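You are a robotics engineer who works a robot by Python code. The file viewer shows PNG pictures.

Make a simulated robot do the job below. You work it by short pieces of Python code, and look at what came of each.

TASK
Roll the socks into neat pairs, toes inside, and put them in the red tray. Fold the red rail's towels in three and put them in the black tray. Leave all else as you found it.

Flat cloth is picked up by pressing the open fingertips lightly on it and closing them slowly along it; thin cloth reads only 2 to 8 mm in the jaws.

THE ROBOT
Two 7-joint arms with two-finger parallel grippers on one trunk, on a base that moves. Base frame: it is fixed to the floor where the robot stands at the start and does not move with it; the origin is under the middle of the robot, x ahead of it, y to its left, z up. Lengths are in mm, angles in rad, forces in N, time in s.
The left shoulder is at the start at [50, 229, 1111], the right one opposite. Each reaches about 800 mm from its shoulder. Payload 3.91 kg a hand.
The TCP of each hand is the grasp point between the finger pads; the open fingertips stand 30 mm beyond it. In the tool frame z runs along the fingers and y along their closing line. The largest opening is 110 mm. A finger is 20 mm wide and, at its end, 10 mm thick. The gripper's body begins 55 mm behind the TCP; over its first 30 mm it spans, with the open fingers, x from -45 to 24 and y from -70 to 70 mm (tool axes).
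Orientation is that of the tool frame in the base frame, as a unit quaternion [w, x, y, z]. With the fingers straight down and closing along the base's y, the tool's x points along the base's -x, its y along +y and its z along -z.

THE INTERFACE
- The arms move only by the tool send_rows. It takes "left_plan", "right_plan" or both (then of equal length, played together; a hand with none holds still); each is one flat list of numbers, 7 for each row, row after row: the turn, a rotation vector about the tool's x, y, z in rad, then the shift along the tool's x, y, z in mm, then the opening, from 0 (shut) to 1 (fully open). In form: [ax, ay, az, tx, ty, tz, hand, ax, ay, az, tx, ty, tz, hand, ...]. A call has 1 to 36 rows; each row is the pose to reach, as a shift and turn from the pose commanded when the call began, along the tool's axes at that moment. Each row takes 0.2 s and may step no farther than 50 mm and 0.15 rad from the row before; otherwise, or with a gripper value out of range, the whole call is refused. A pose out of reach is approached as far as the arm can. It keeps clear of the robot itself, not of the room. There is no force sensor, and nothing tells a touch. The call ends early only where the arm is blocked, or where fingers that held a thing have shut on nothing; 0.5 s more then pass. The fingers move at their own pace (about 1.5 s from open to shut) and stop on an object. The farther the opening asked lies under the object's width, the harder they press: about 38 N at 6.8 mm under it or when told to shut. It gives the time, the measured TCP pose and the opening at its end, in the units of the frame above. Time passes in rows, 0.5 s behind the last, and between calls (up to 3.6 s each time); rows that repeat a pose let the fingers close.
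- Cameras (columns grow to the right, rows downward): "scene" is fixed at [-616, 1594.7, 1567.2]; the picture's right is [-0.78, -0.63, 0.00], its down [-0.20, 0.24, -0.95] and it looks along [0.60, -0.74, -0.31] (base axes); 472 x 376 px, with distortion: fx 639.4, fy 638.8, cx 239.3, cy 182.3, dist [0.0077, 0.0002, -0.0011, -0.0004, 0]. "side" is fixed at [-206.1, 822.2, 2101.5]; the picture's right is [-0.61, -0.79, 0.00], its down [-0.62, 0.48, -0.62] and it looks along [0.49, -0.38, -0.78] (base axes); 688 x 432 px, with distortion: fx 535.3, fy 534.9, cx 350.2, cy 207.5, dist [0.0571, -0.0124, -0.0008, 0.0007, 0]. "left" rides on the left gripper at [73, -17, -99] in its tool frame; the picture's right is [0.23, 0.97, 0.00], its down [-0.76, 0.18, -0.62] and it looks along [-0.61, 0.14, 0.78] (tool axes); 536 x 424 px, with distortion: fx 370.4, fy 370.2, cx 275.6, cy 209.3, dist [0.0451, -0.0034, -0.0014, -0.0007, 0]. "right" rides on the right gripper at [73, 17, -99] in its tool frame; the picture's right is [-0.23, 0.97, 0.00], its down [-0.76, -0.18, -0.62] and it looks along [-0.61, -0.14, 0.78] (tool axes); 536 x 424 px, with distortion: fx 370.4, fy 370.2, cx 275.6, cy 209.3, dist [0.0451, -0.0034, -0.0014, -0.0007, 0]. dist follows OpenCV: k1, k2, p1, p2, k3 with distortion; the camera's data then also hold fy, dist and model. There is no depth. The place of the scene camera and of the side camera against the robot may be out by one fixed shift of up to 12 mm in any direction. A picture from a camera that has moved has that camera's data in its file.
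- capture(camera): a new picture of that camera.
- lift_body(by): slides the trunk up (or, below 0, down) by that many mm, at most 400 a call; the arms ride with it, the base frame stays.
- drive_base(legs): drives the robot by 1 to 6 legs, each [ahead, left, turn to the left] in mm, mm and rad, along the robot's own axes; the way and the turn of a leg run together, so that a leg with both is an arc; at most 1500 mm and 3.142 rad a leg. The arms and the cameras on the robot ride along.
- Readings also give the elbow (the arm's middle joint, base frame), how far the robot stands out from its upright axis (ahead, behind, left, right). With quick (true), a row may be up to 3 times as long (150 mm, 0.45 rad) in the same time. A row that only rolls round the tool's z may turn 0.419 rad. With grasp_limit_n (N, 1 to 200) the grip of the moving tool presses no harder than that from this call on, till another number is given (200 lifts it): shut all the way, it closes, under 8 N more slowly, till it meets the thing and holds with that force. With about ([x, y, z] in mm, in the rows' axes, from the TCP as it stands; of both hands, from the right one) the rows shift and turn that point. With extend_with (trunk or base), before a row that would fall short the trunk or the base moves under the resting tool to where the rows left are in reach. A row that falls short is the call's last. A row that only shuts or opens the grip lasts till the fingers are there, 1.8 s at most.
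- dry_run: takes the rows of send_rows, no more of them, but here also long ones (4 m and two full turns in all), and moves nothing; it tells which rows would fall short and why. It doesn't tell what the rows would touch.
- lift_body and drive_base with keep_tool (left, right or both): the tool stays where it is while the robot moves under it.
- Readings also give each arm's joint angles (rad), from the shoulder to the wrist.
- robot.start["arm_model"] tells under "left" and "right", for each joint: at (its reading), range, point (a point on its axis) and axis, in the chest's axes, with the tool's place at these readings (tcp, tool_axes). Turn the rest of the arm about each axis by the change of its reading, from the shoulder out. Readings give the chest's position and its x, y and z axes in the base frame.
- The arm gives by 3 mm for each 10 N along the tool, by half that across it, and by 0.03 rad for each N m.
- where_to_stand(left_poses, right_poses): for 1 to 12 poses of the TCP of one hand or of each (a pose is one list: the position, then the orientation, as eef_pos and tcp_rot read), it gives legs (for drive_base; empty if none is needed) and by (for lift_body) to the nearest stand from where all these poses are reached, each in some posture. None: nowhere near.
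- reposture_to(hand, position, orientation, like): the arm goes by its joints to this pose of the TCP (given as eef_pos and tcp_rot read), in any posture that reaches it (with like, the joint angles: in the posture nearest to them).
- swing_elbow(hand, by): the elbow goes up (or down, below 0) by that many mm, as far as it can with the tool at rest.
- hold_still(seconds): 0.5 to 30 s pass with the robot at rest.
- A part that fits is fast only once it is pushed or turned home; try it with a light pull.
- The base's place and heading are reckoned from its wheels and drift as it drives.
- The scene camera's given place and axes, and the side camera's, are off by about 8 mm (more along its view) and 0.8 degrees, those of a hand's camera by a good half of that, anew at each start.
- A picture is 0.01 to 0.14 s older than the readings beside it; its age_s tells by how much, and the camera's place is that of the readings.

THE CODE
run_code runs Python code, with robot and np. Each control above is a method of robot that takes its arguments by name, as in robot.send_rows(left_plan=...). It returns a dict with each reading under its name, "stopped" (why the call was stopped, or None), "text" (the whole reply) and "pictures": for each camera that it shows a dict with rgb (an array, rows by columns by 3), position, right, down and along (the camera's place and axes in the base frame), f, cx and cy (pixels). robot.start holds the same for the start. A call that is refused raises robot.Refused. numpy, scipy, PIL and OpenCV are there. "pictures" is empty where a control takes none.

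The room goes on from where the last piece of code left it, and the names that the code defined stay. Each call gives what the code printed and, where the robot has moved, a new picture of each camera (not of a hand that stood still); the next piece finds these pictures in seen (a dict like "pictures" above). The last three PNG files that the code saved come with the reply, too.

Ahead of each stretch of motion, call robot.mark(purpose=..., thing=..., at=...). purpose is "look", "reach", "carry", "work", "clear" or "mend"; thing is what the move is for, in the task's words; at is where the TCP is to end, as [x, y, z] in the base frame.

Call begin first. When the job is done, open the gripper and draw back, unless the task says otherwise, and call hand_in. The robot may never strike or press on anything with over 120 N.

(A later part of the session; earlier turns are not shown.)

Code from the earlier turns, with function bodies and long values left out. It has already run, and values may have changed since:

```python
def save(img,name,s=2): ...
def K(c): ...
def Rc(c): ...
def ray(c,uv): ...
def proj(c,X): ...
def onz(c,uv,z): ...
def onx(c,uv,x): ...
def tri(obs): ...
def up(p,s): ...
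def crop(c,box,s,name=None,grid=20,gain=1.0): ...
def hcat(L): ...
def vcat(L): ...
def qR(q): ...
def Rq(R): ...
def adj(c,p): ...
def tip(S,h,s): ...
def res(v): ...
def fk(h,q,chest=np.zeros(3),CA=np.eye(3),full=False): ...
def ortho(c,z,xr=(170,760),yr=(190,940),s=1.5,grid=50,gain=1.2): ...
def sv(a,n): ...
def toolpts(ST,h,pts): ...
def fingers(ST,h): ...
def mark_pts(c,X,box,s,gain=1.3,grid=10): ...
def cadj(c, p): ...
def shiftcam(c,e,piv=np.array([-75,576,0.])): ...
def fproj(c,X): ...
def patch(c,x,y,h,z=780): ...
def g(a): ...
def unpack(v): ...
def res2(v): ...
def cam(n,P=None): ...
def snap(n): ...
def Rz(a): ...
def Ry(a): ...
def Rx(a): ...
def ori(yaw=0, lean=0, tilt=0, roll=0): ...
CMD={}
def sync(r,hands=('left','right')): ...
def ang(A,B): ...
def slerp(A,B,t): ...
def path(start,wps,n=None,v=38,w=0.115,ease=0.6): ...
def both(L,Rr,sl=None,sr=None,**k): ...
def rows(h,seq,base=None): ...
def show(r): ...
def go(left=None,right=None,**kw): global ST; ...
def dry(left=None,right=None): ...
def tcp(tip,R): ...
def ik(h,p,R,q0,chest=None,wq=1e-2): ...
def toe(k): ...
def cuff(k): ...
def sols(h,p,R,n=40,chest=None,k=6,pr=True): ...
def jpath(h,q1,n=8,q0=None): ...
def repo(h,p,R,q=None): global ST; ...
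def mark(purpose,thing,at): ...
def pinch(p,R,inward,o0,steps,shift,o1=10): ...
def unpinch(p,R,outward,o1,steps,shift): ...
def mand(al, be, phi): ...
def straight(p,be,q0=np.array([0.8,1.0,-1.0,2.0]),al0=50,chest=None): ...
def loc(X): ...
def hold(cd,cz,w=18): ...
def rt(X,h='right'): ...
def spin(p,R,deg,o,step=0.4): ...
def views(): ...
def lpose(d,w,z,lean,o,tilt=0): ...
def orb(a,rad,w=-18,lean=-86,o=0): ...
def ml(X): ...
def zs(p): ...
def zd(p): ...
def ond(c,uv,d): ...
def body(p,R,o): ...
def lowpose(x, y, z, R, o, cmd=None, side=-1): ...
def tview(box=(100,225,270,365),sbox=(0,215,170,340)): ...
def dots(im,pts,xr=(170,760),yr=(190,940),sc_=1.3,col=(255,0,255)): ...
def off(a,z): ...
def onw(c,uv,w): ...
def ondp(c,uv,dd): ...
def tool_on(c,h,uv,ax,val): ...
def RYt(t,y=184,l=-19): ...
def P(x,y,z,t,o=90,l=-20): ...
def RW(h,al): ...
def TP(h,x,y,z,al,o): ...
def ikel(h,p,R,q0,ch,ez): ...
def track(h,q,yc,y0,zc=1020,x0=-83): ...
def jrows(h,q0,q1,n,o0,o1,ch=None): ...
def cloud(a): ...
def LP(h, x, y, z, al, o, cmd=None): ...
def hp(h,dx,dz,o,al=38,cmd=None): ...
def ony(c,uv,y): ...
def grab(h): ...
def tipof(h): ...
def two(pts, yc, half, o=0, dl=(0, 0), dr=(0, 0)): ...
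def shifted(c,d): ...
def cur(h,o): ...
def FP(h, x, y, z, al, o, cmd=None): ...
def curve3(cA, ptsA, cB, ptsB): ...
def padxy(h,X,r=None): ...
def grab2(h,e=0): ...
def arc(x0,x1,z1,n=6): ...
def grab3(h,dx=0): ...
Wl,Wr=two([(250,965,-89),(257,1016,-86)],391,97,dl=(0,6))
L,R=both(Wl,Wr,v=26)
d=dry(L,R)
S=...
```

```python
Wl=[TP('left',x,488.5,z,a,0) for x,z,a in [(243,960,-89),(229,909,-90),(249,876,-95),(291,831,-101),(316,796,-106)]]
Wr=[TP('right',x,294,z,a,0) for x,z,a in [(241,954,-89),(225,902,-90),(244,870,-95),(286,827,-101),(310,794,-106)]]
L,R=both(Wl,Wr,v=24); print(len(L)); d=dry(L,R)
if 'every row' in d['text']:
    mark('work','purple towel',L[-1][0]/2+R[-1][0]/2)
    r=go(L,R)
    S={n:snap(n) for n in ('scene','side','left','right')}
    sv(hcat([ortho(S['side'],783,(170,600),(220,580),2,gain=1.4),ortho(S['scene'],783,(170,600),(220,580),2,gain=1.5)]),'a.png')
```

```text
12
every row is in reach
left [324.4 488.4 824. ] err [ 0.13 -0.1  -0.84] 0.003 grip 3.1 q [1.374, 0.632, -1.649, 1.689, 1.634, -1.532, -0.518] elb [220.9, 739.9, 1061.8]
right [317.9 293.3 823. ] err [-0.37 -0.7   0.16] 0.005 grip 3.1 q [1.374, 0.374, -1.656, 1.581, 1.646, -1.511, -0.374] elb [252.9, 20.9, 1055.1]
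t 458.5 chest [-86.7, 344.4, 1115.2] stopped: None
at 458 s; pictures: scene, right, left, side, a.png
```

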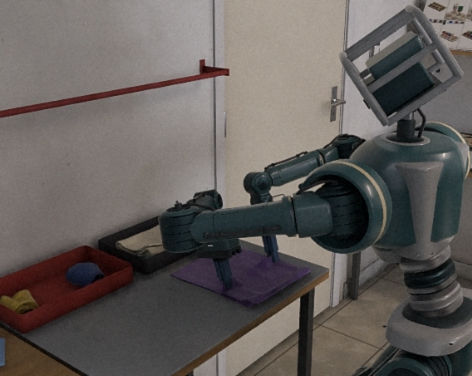

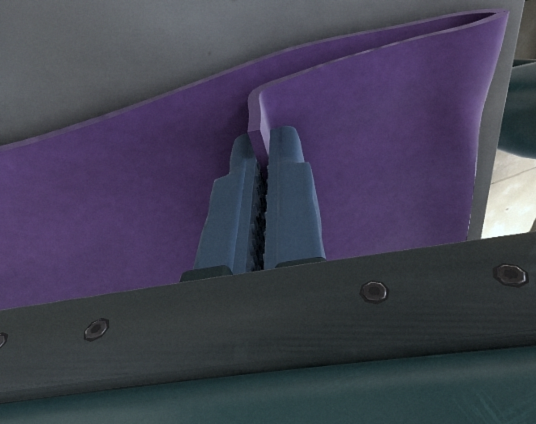

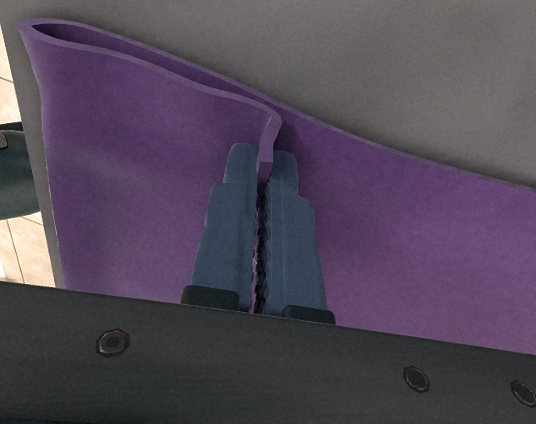

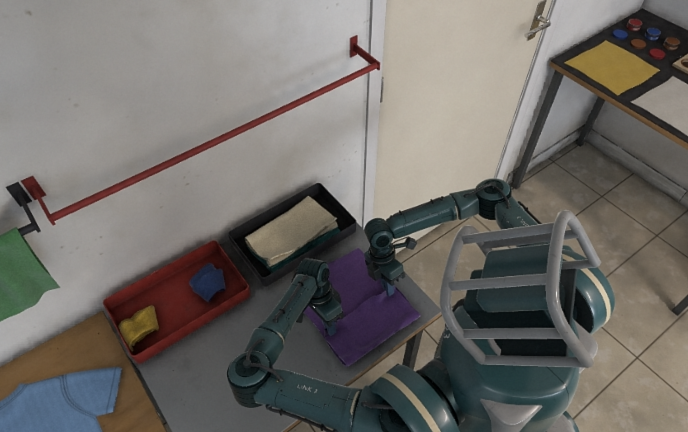

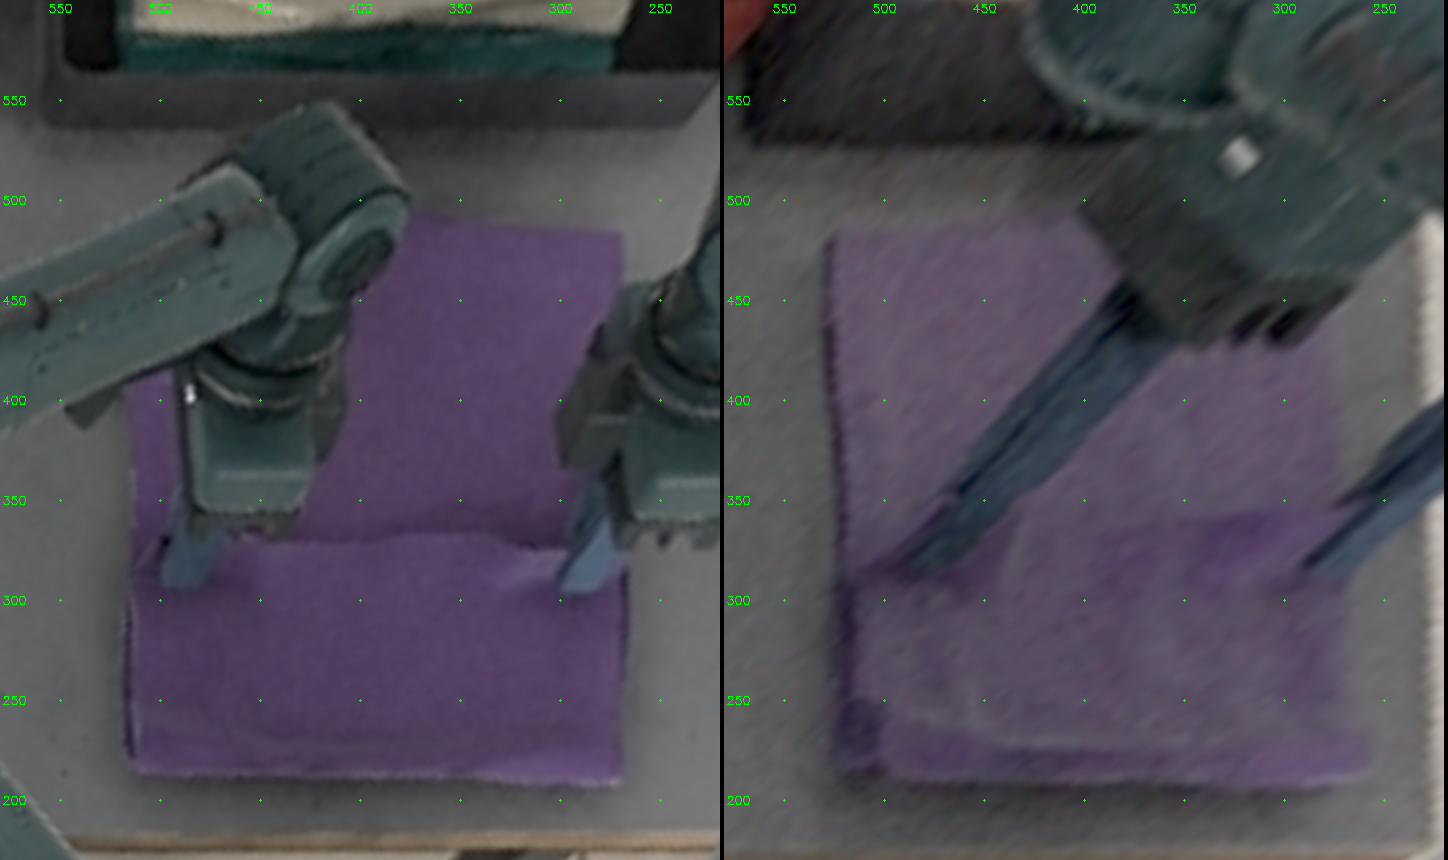

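```python
L0=[cur('left',24)]; R0=[cur('right',24)]
Wl=[TP('left',325,488.5,815,-104,34),TP('left',388,491,837,-98,34),TP('left',471,494,804,-90,34)]
Wr=[TP('right',319,294,813,-104,34),TP('right',381,291,835,-98,34),TP('right',462,286,802,-90,34)]
L,R=both(Wl,Wr,sl=L0[0],sr=R0[0],v=28); print(len(L))
mark('clear','purple towel',L0[-1][0]/2+R0[-1][0]/2)
r=go(L0,R0,grasp_limit_n=200)
mark('reach','purple towel',L[-1][0]/2+R[-1][0]/2)
r=go(L,R)
S={n:snap(n) for n in ('scene','side','left','right')}
sv(hcat([ortho(S['left'],784,(400,560),(420,560),4,grid=20,gain=1.4),ortho(S['right'],781.5,(400,560),(230,370),4,grid=20,gain=1.4)]),'a.png')
sv(hcat([ortho(S['side'],783,(170,600),(220,580),2,gain=1.4),ortho(S['scene'],783,(170,600),(220,580),2,gain=1.5)]),'b.png')
```

```text
7
left [324.3 488.6 824. ] err [ 0.03  0.1  -0.84] 0.005 grip 24.1 q [1.374, 0.632, -1.649, 1.691, 1.632, -1.531, -0.517] elb [220.9, 739.9, 1061.8]
right [317.9 293.4 822.9] err [-0.37 -0.6   0.06] 0.005 grip 24.1 q [1.374, 0.374, -1.656, 1.583, 1.646, -1.511, -0.374] elb [252.9, 19.9, 1055.1]
t 459.0 chest [-86.5, 344.4, 1115.2] stopped: None
left [471.9 493.6 833.8] err [ 0.9 -0.4 -0.2] 0.006 grip 34.3 q [1.435, 0.449, -1.641, 1.223, 1.499, -1.41, -0.789] elb [249.0, 688.9, 1074.0]
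right [462.  285.  831.8] err [ 0.  -1.  -0.2] 0.006 grip 34.3 q [1.433, 0.234, -1.653, 1.14, 1.497, -1.412, -0.661] elb [265.9, 61.9, 1070.9]
t 460.9 chest [-86.4, 344.6, 1114.4] stopped: None
at 461 s; pictures: scene, right, left, side, a.png, b.png
```

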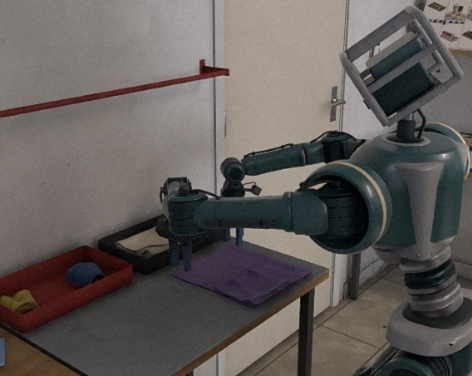

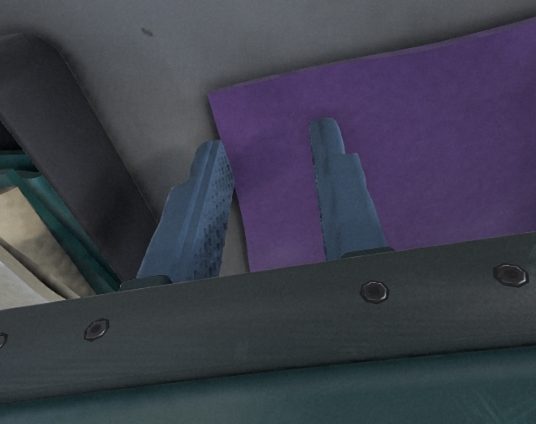

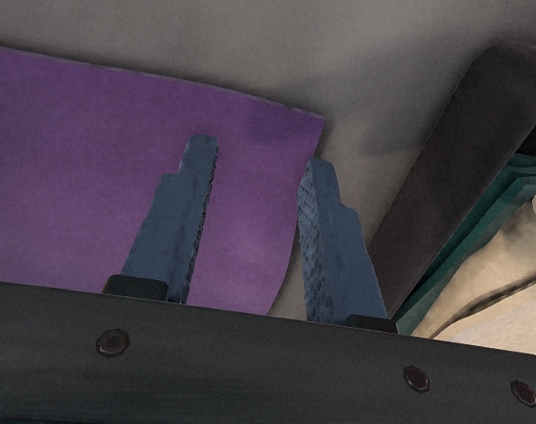

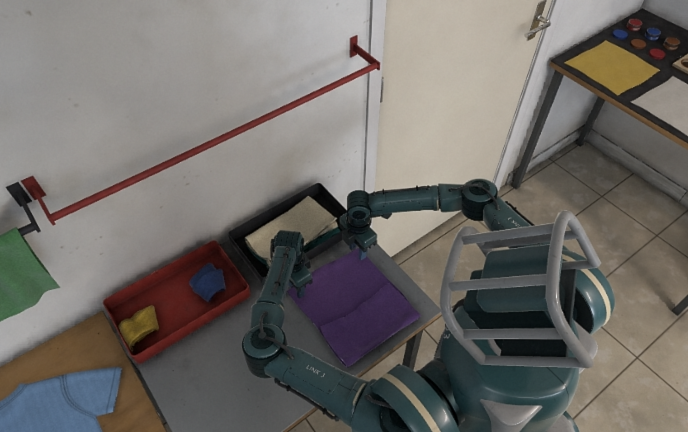

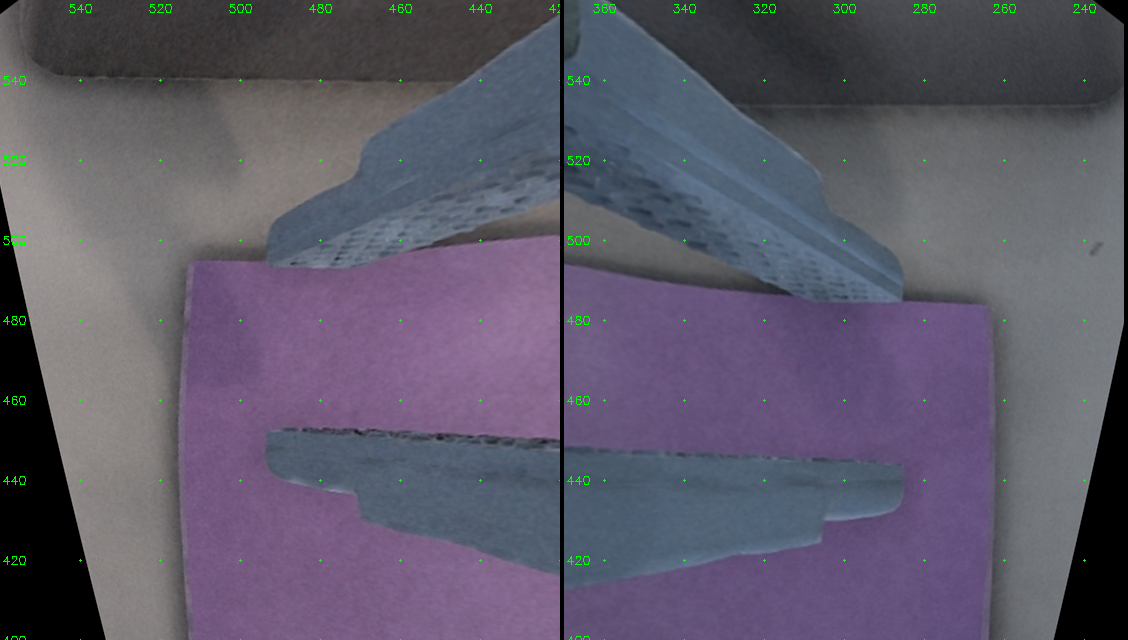

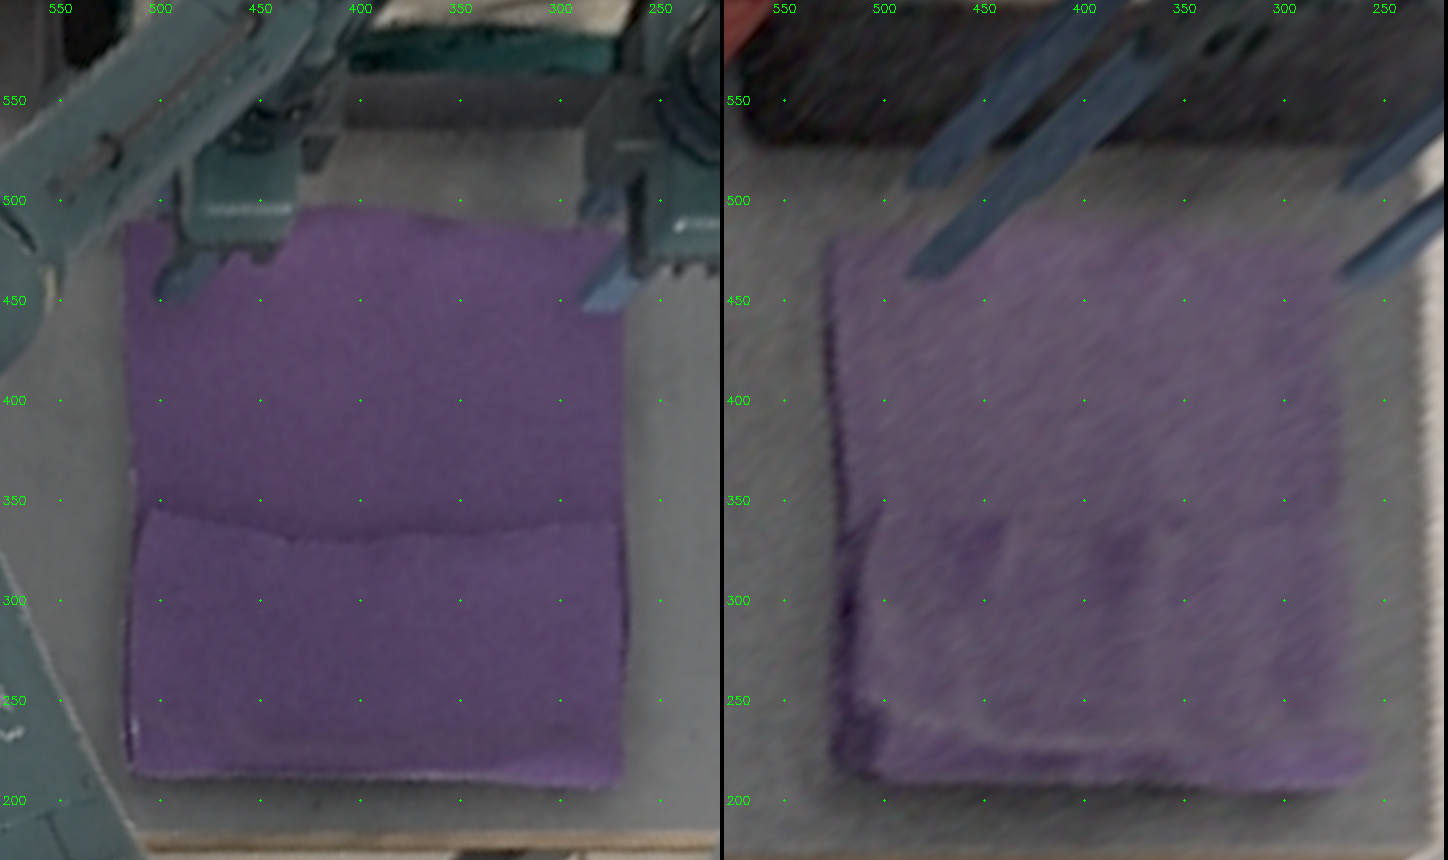

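```python
xl,yl,xr,yr=473.5,493.5,464.5,284.5
L=[TP('left',xl,yl,790,-90,34),TP('left',xl,yl,782.5,-90,34)]
R=[TP('right',xr,yr,787,-90,34),TP('right',xr,yr,779.5,-90,34)]
mark('reach','purple towel',L[-1][0]/2+R[-1][0]/2)
r=go(L,R)
e=[r[h+'_eef_pos'][2]-CMD[h][0][2] for h in ('left','right')]
if min(e)>0.9 and max(e)<4.5:
    L=[TP('left',xl,yl,782.5,-90,o) for o in (28,21,13,0,0)]
    R=[TP('right',xr,yr,779.5,-90,o) for o in (28,21,13,0,0)]
    mark('work','purple towel',L[-1][0]/2+R[-1][0]/2)
    r=go(L,R,grasp_limit_n=20)
S={n:snap(n) for n in ('scene','side','left','right')}
sv(hcat([crop(S['left'],(150,70,390,250),3,grid=20,gain=1.5),crop(S['right'],(150,50,390,230),3,grid=20,gain=1.5)]),'c.png')
sv(hcat([ortho(S['side'],783,(170,600),(220,580),2,gain=1.4),ortho(S['scene'],783,(170,600),(220,580),2,gain=1.5)]),'b.png')
```

```text
left [474.  493.  814.8] err [ 0.5 -0.5  2.3] 0.006 grip 34.3 q [1.4, 0.431, -1.644, 1.189, 1.478, -1.379, -0.803] elb [249.9, 684.0, 1063.9]
right [464.2 283.8 811.8] err [-0.3 -0.7  2.3] 0.006 grip 34.3 q [1.396, 0.22, -1.66, 1.1, 1.475, -1.381, -0.681] elb [265.2, 67.2, 1060.0]
t 461.7 chest [-86.9, 344.5, 1114.6] stopped: None
left [473.7 492.1 815.4] err [ 0.2 -1.4  2.9] 0.006 grip 4.2 q [1.398, 0.433, -1.639, 1.192, 1.478, -1.377, -0.796] elb [248.9, 684.9, 1063.2]
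right [464.1 284.8 811.9] err [-0.4  0.3  2.4] 0.005 grip 3.5 q [1.396, 0.22, -1.656, 1.101, 1.475, -1.381, -0.677] elb [265.1, 67.0, 1058.9]
t 464.8 chest [-87.0, 344.7, 1114.3] stopped: None
at 465 s; pictures: scene, right, left, side, c.png, b.png
```

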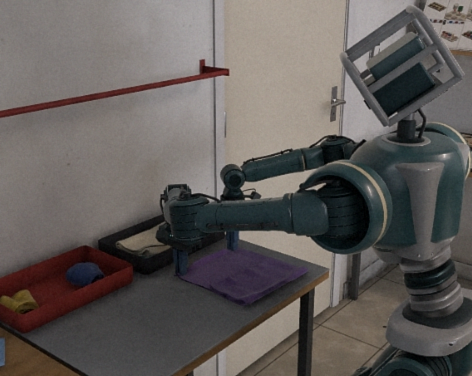

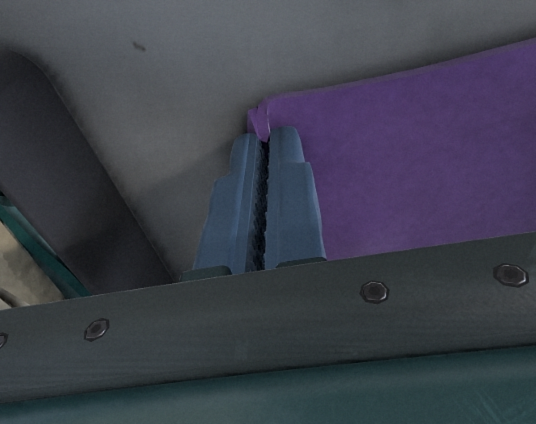

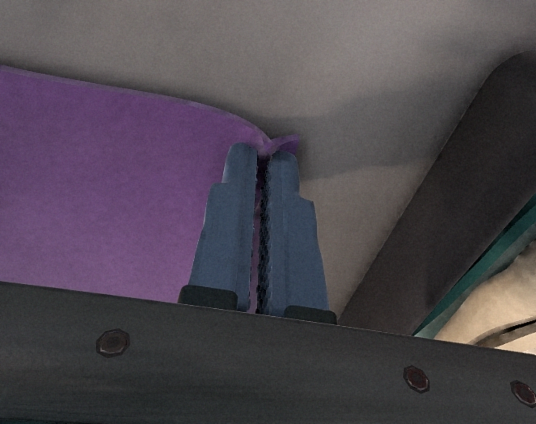

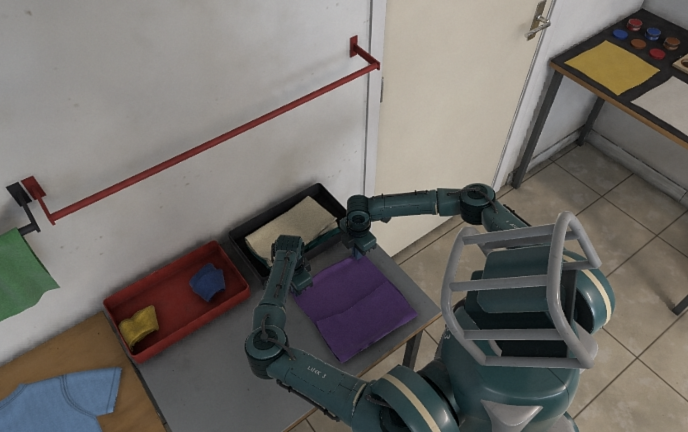

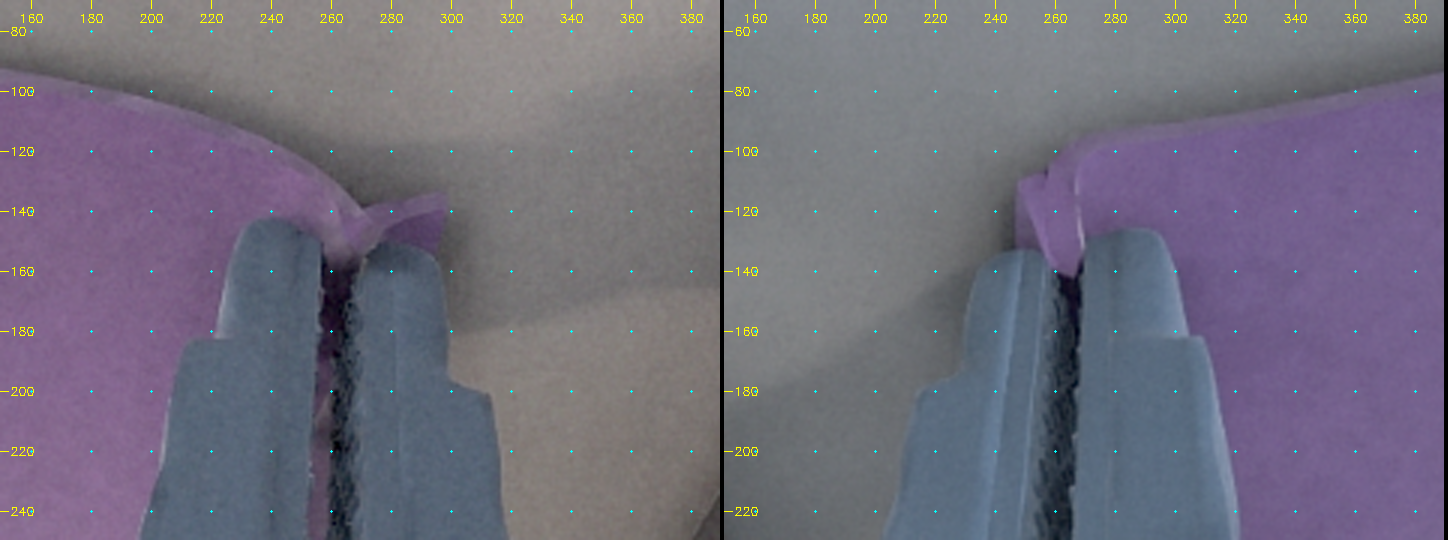

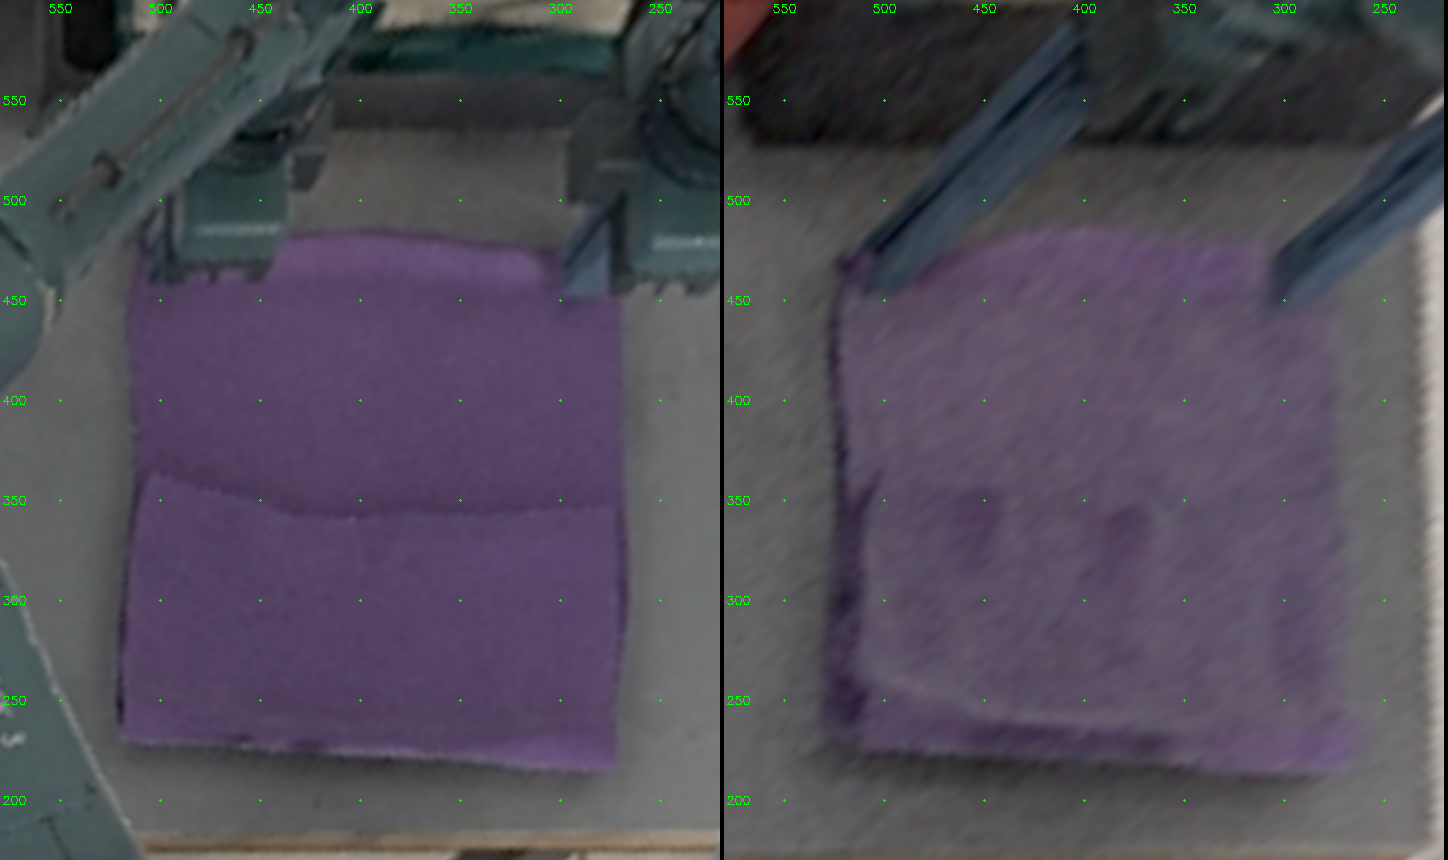

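```python
Wl=[TP('left',x,493.5+5*i/5,z+2,a,0) for i,(x,z,a) in enumerate(arc(473.5,284,801))]
Wr=[TP('right',x,284.5+5*i/5,z,a,0) for i,(x,z,a) in enumerate(arc(464.5,259,801))]
L,R=both(Wl,Wr,v=25); print(len(L)); d=dry(L,R)
if 'every row' in d['text']:
    mark('work','purple towel',L[-1][0]/2+R[-1][0]/2)
    r=go(L,R)
    S={n:snap(n) for n in ('scene','side','left','right')}
    sv(hcat([ortho(S['side'],788,(170,450),(220,580),2,gain=1.4),ortho(S['scene'],788,(170,450),(220,580),2,gain=1.5)]),'b.png')
    sv(vcat([crop(S['left'],(100,40,480,220),3,grid=20,gain=1.5),crop(S['right'],(40,30,420,210),3,grid=20,gain=1.5)]),'c.png')
```

```text
14
every row is in reach
left [275.9 497.9 832.1] err [-0.34 -0.6   0.12] 0.008 grip 4.2 q [1.381, 0.845, -1.754, 2.283, 0.995, -1.384, -0.051] elb [179.9, 792.0, 1068.9]
right [250.9 289.5 829.7] err [-0.34 -0.   -0.28] 0.004 grip 3.5 q [1.438, 0.45, -1.826, 2.203, 1.028, -1.452, 0.258] elb [247.0, -3.1, 1071.8]
t 468.0 chest [-86.5, 344.5, 1114.8] stopped: None
at 468 s; pictures: scene, right, left, side, b.png, c.png
```

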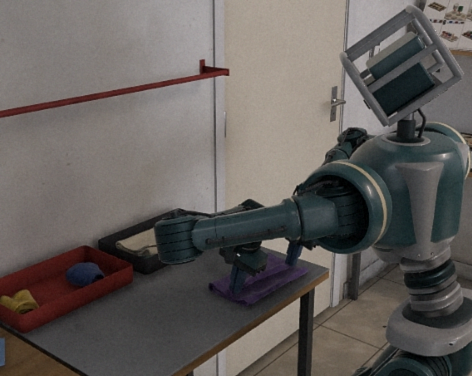

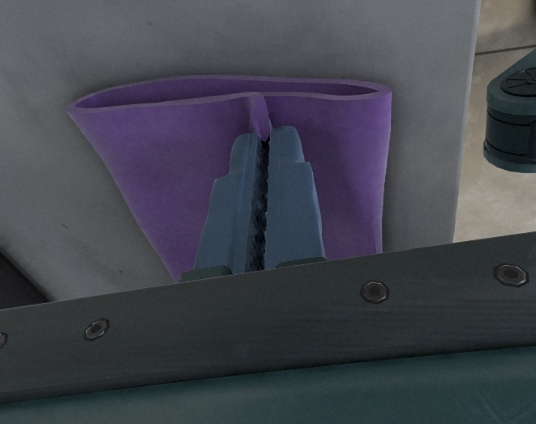

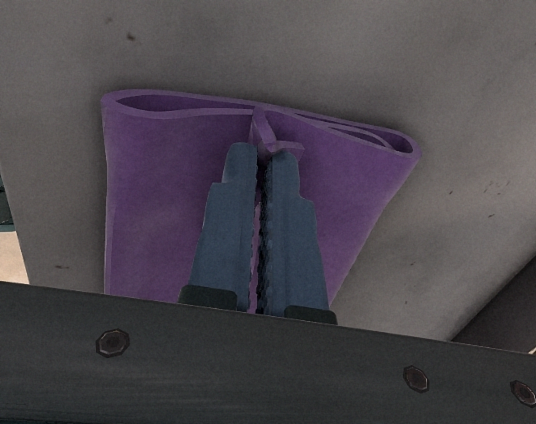

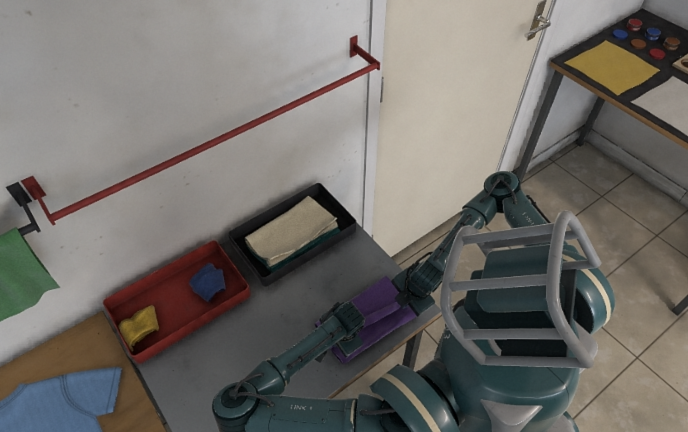

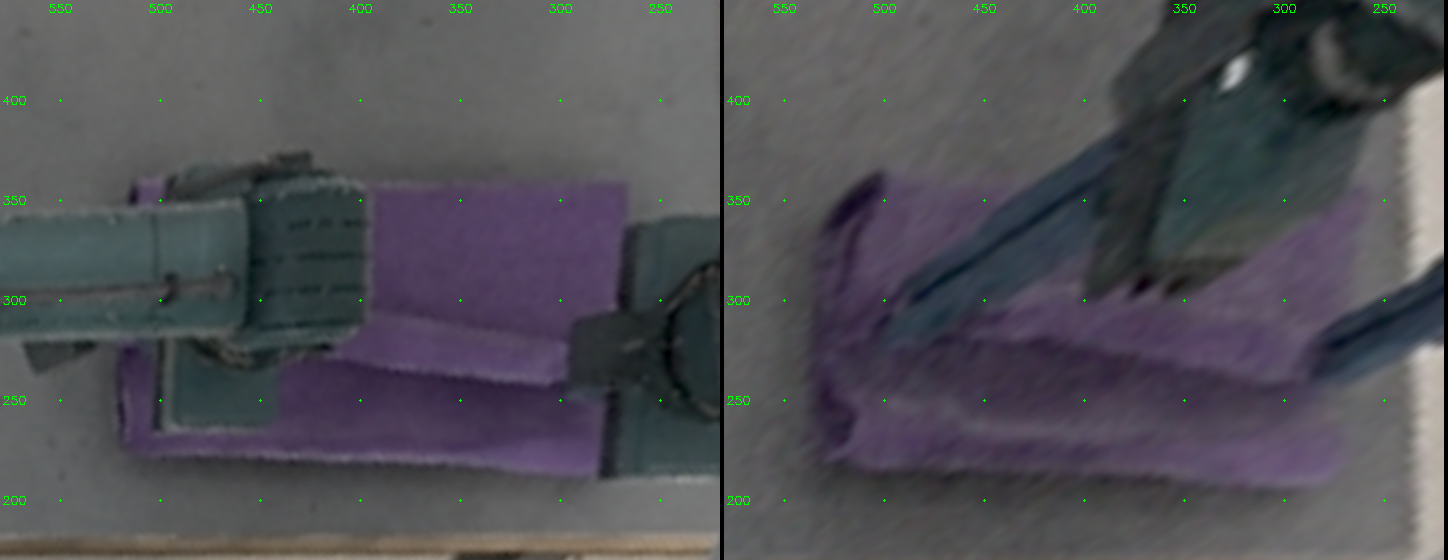

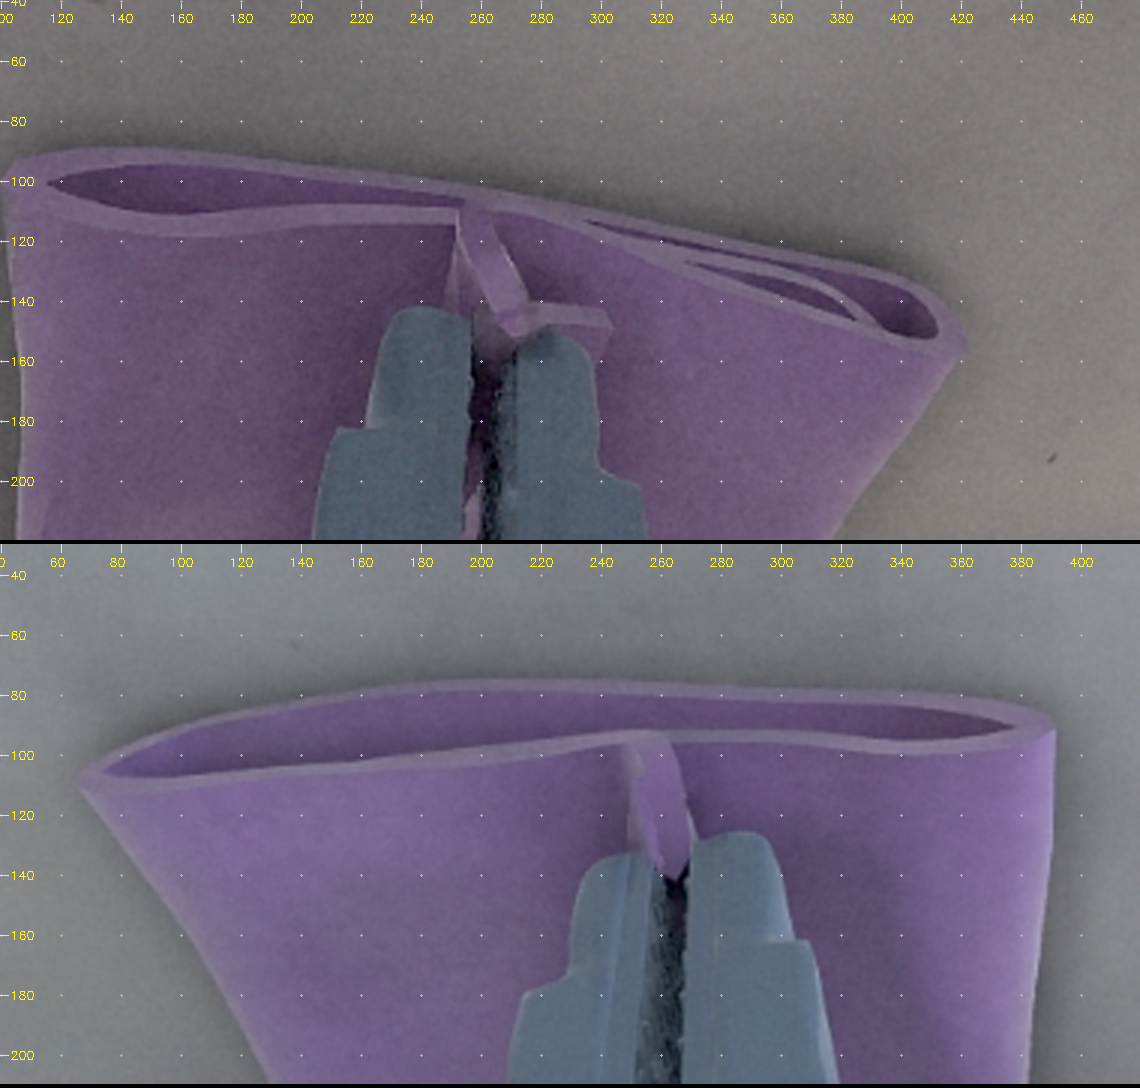

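```python
L0=[TP('left',280,498.5,803,-75,0)]; R0=[TP('right',256,289.5,801,-75,0)]
L0.append((L0[0][0],L0[0][1],32)); R0.append((R0[0][0],R0[0][1],32))
L=[TP('left',273,498,816,-80,50),TP('left',264,496,829,-85,62),TP('left',259,495,833,-87,66)]
R=[TP('right',250,290,813,-80,50),TP('right',245,291,825,-85,62),TP('right',242,292,828,-87,64)]
mark('clear','purple towel',L[-1][0]/2+R[-1][0]/2)
r=go(L0+L,R0+R,grasp_limit_n=200)
S={n:snap(n) for n in ('scene','side','left','right')}
sv(hcat([ortho(S['left'],796,(180,390),(420,540),4,grid=20,gain=1.4),ortho(S['right'],793,(180,390),(245,365),4,grid=20,gain=1.4)]),'a.png')
sv(hcat([ortho(S['side'],788,(170,450),(220,580),2,gain=1.4),ortho(S['scene'],788,(170,450),(220,580),2,gain=1.5)]),'b.png')
```

```text
left [257.2 495.2 863.2] err [-0.23  0.2   0.24] 0.005 grip 65.8 q [1.445, 0.831, -1.669, 2.246, 1.333, -1.466, -0.138] elb [185.9, 788.0, 1084.8]
right [240.5 292.1 858.6] err [0.07 0.1  0.64] 0.004 grip 64.0 q [1.473, 0.464, -1.712, 2.145, 1.34, -1.471, 0.126] elb [247.2, -6.0, 1083.9]
t 474.4 chest [-86.5, 344.8, 1114.7] stopped: None
at 474 s; pictures: scene, right, left, side, a.png, b.png
```

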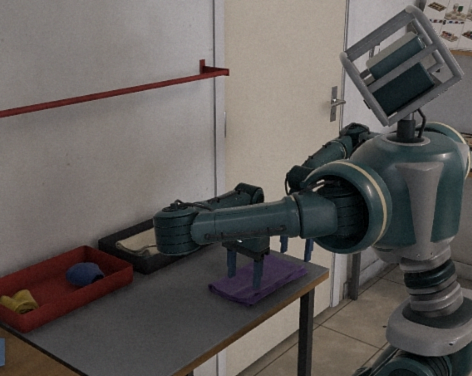

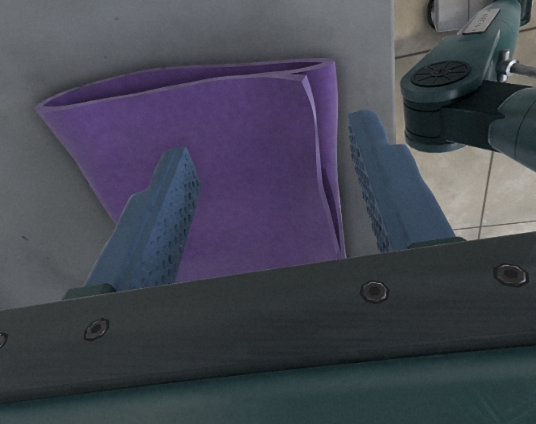

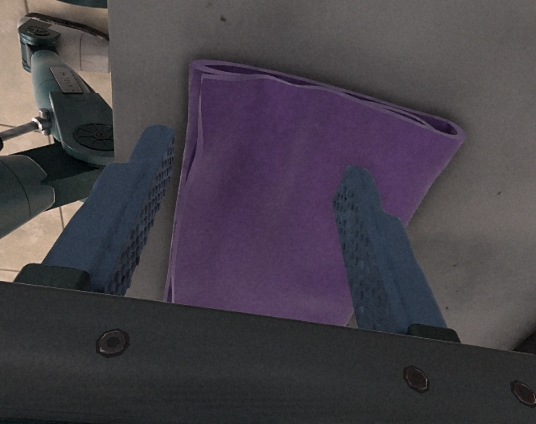

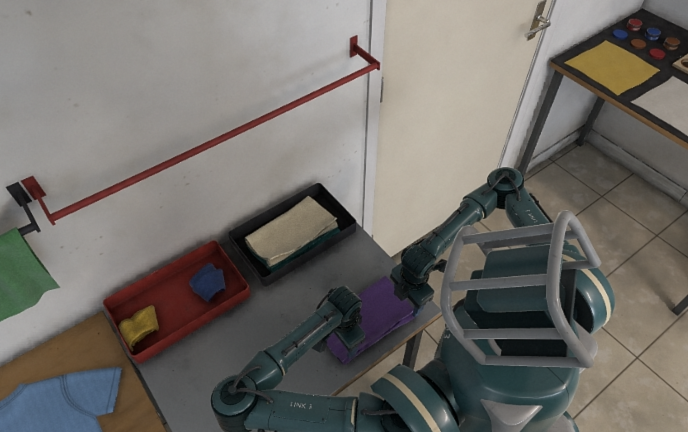

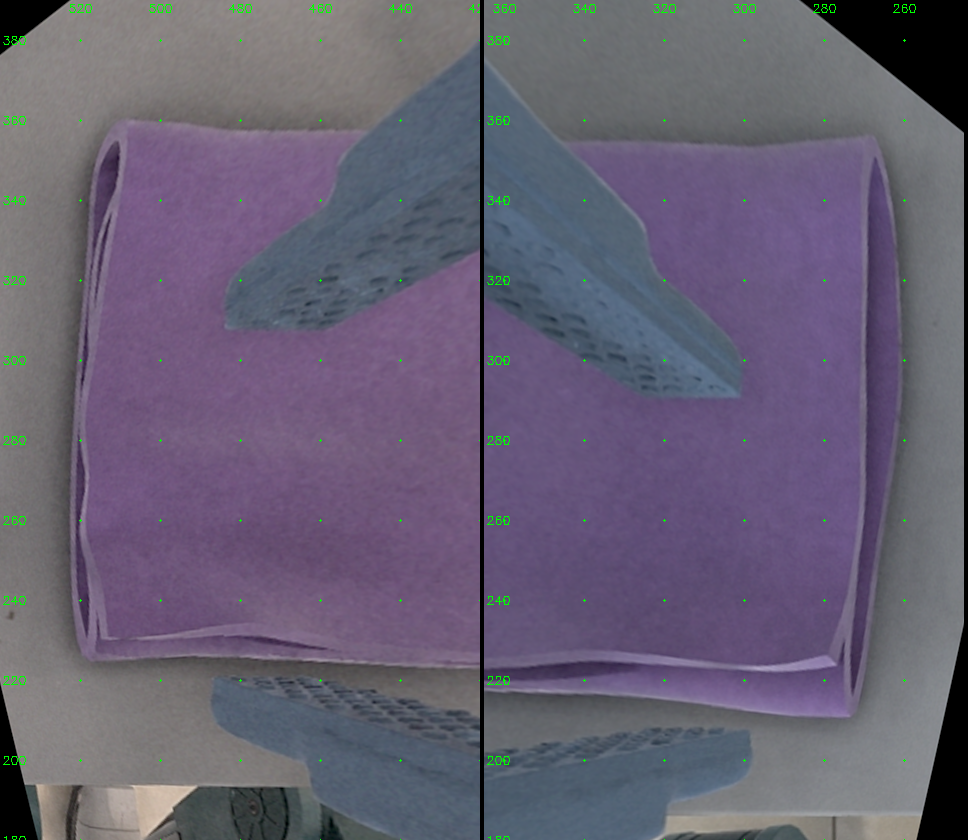

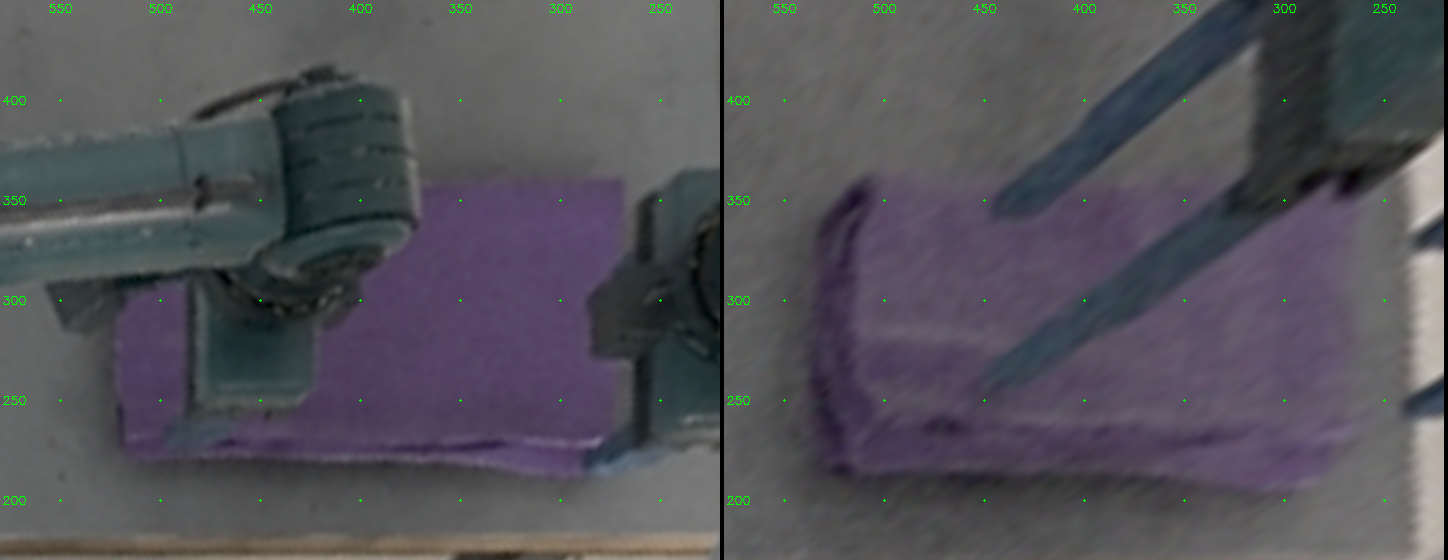

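```python
xl,yl,xr,yr=270.5,497,257,294
Wl=[FP('left',xl+5,yl,808,-85,58),FP('left',xl,yl,788.5,-82,54)]
Wr=[FP('right',xr+5,yr,805,-85,58),FP('right',xr,yr,787.3,-82,54)]
L,R=both(Wl,Wr,n=4)
mark('reach','purple towel',L[-1][0]/2+R[-1][0]/2)
r=go(L,R)
e=[r[h+'_eef_pos'][2]-CMD[h][0][2] for h in ('left','right')]
if max(e)<4 and not r['stopped']:
    seq=[(48,-82),(41,-81),(34,-80),(27,-78.5),(20,-77),(14,-76)]
    L=[FP('left',xl,yl,787.5,a,o) for o,a in seq]+[FP('left',xl,yl,787.5,-76,12,0)]*2
    R=[FP('right',xr,yr,786,a,o) for o,a in seq]+[FP('right',xr,yr,786,-76,12,0)]*2
    mark('work','purple towel',L[-1][0]/2+R[-1][0]/2)
    r=go(L,R,grasp_limit_n=16)
S={n:snap(n) for n in ('scene','side','left','right')}
sv(vcat([crop(S['left'],(150,70,510,260),3,grid=20,gain=1.5),crop(S['right'],(20,50,380,240),3,grid=20,gain=1.5)]),'c.png')
sv(hcat([crop(S['scene'],(90,190,240,290),5,grid=10,gain=1.8),crop(S['side'],(220,175,370,290),5,grid=10,gain=1.6)]),'b.png')
```

```text
left [239.6 496.2 815.5] err [ 0.01 -0.8   1.05] 0.005 grip 53.2 q [1.351, 0.836, -1.785, 2.311, 1.059, -1.391, -0.024] elb [181.0, 789.8, 1062.1]
right [225.7 293.8 814.6] err [-0.39 -0.2   1.35] 0.010 grip 53.2 q [1.389, 0.436, -1.82, 2.19, 1.098, -1.438, 0.25] elb [245.9, 2.1, 1058.0]
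t 476.0 chest [-86.6, 344.5, 1114.7] stopped: None
left [257.3 496.6 816.6] err [-0.12 -0.4   1.44] 0.008 grip 15.7 q [1.344, 0.838, -1.792, 2.314, 0.937, -1.384, 0.002] elb [179.9, 790.0, 1061.0]
right [243.4 293.9 815.6] err [-0.52 -0.1   1.94] 0.007 grip 14.3 q [1.4, 0.428, -1.841, 2.187, 1.0, -1.452, 0.269] elb [248.0, 4.2, 1060.0]
t 478.3 chest [-86.7, 344.7, 1114.7] stopped: None
at 478 s; pictures: scene, right, left, side, c.png, b.png
```

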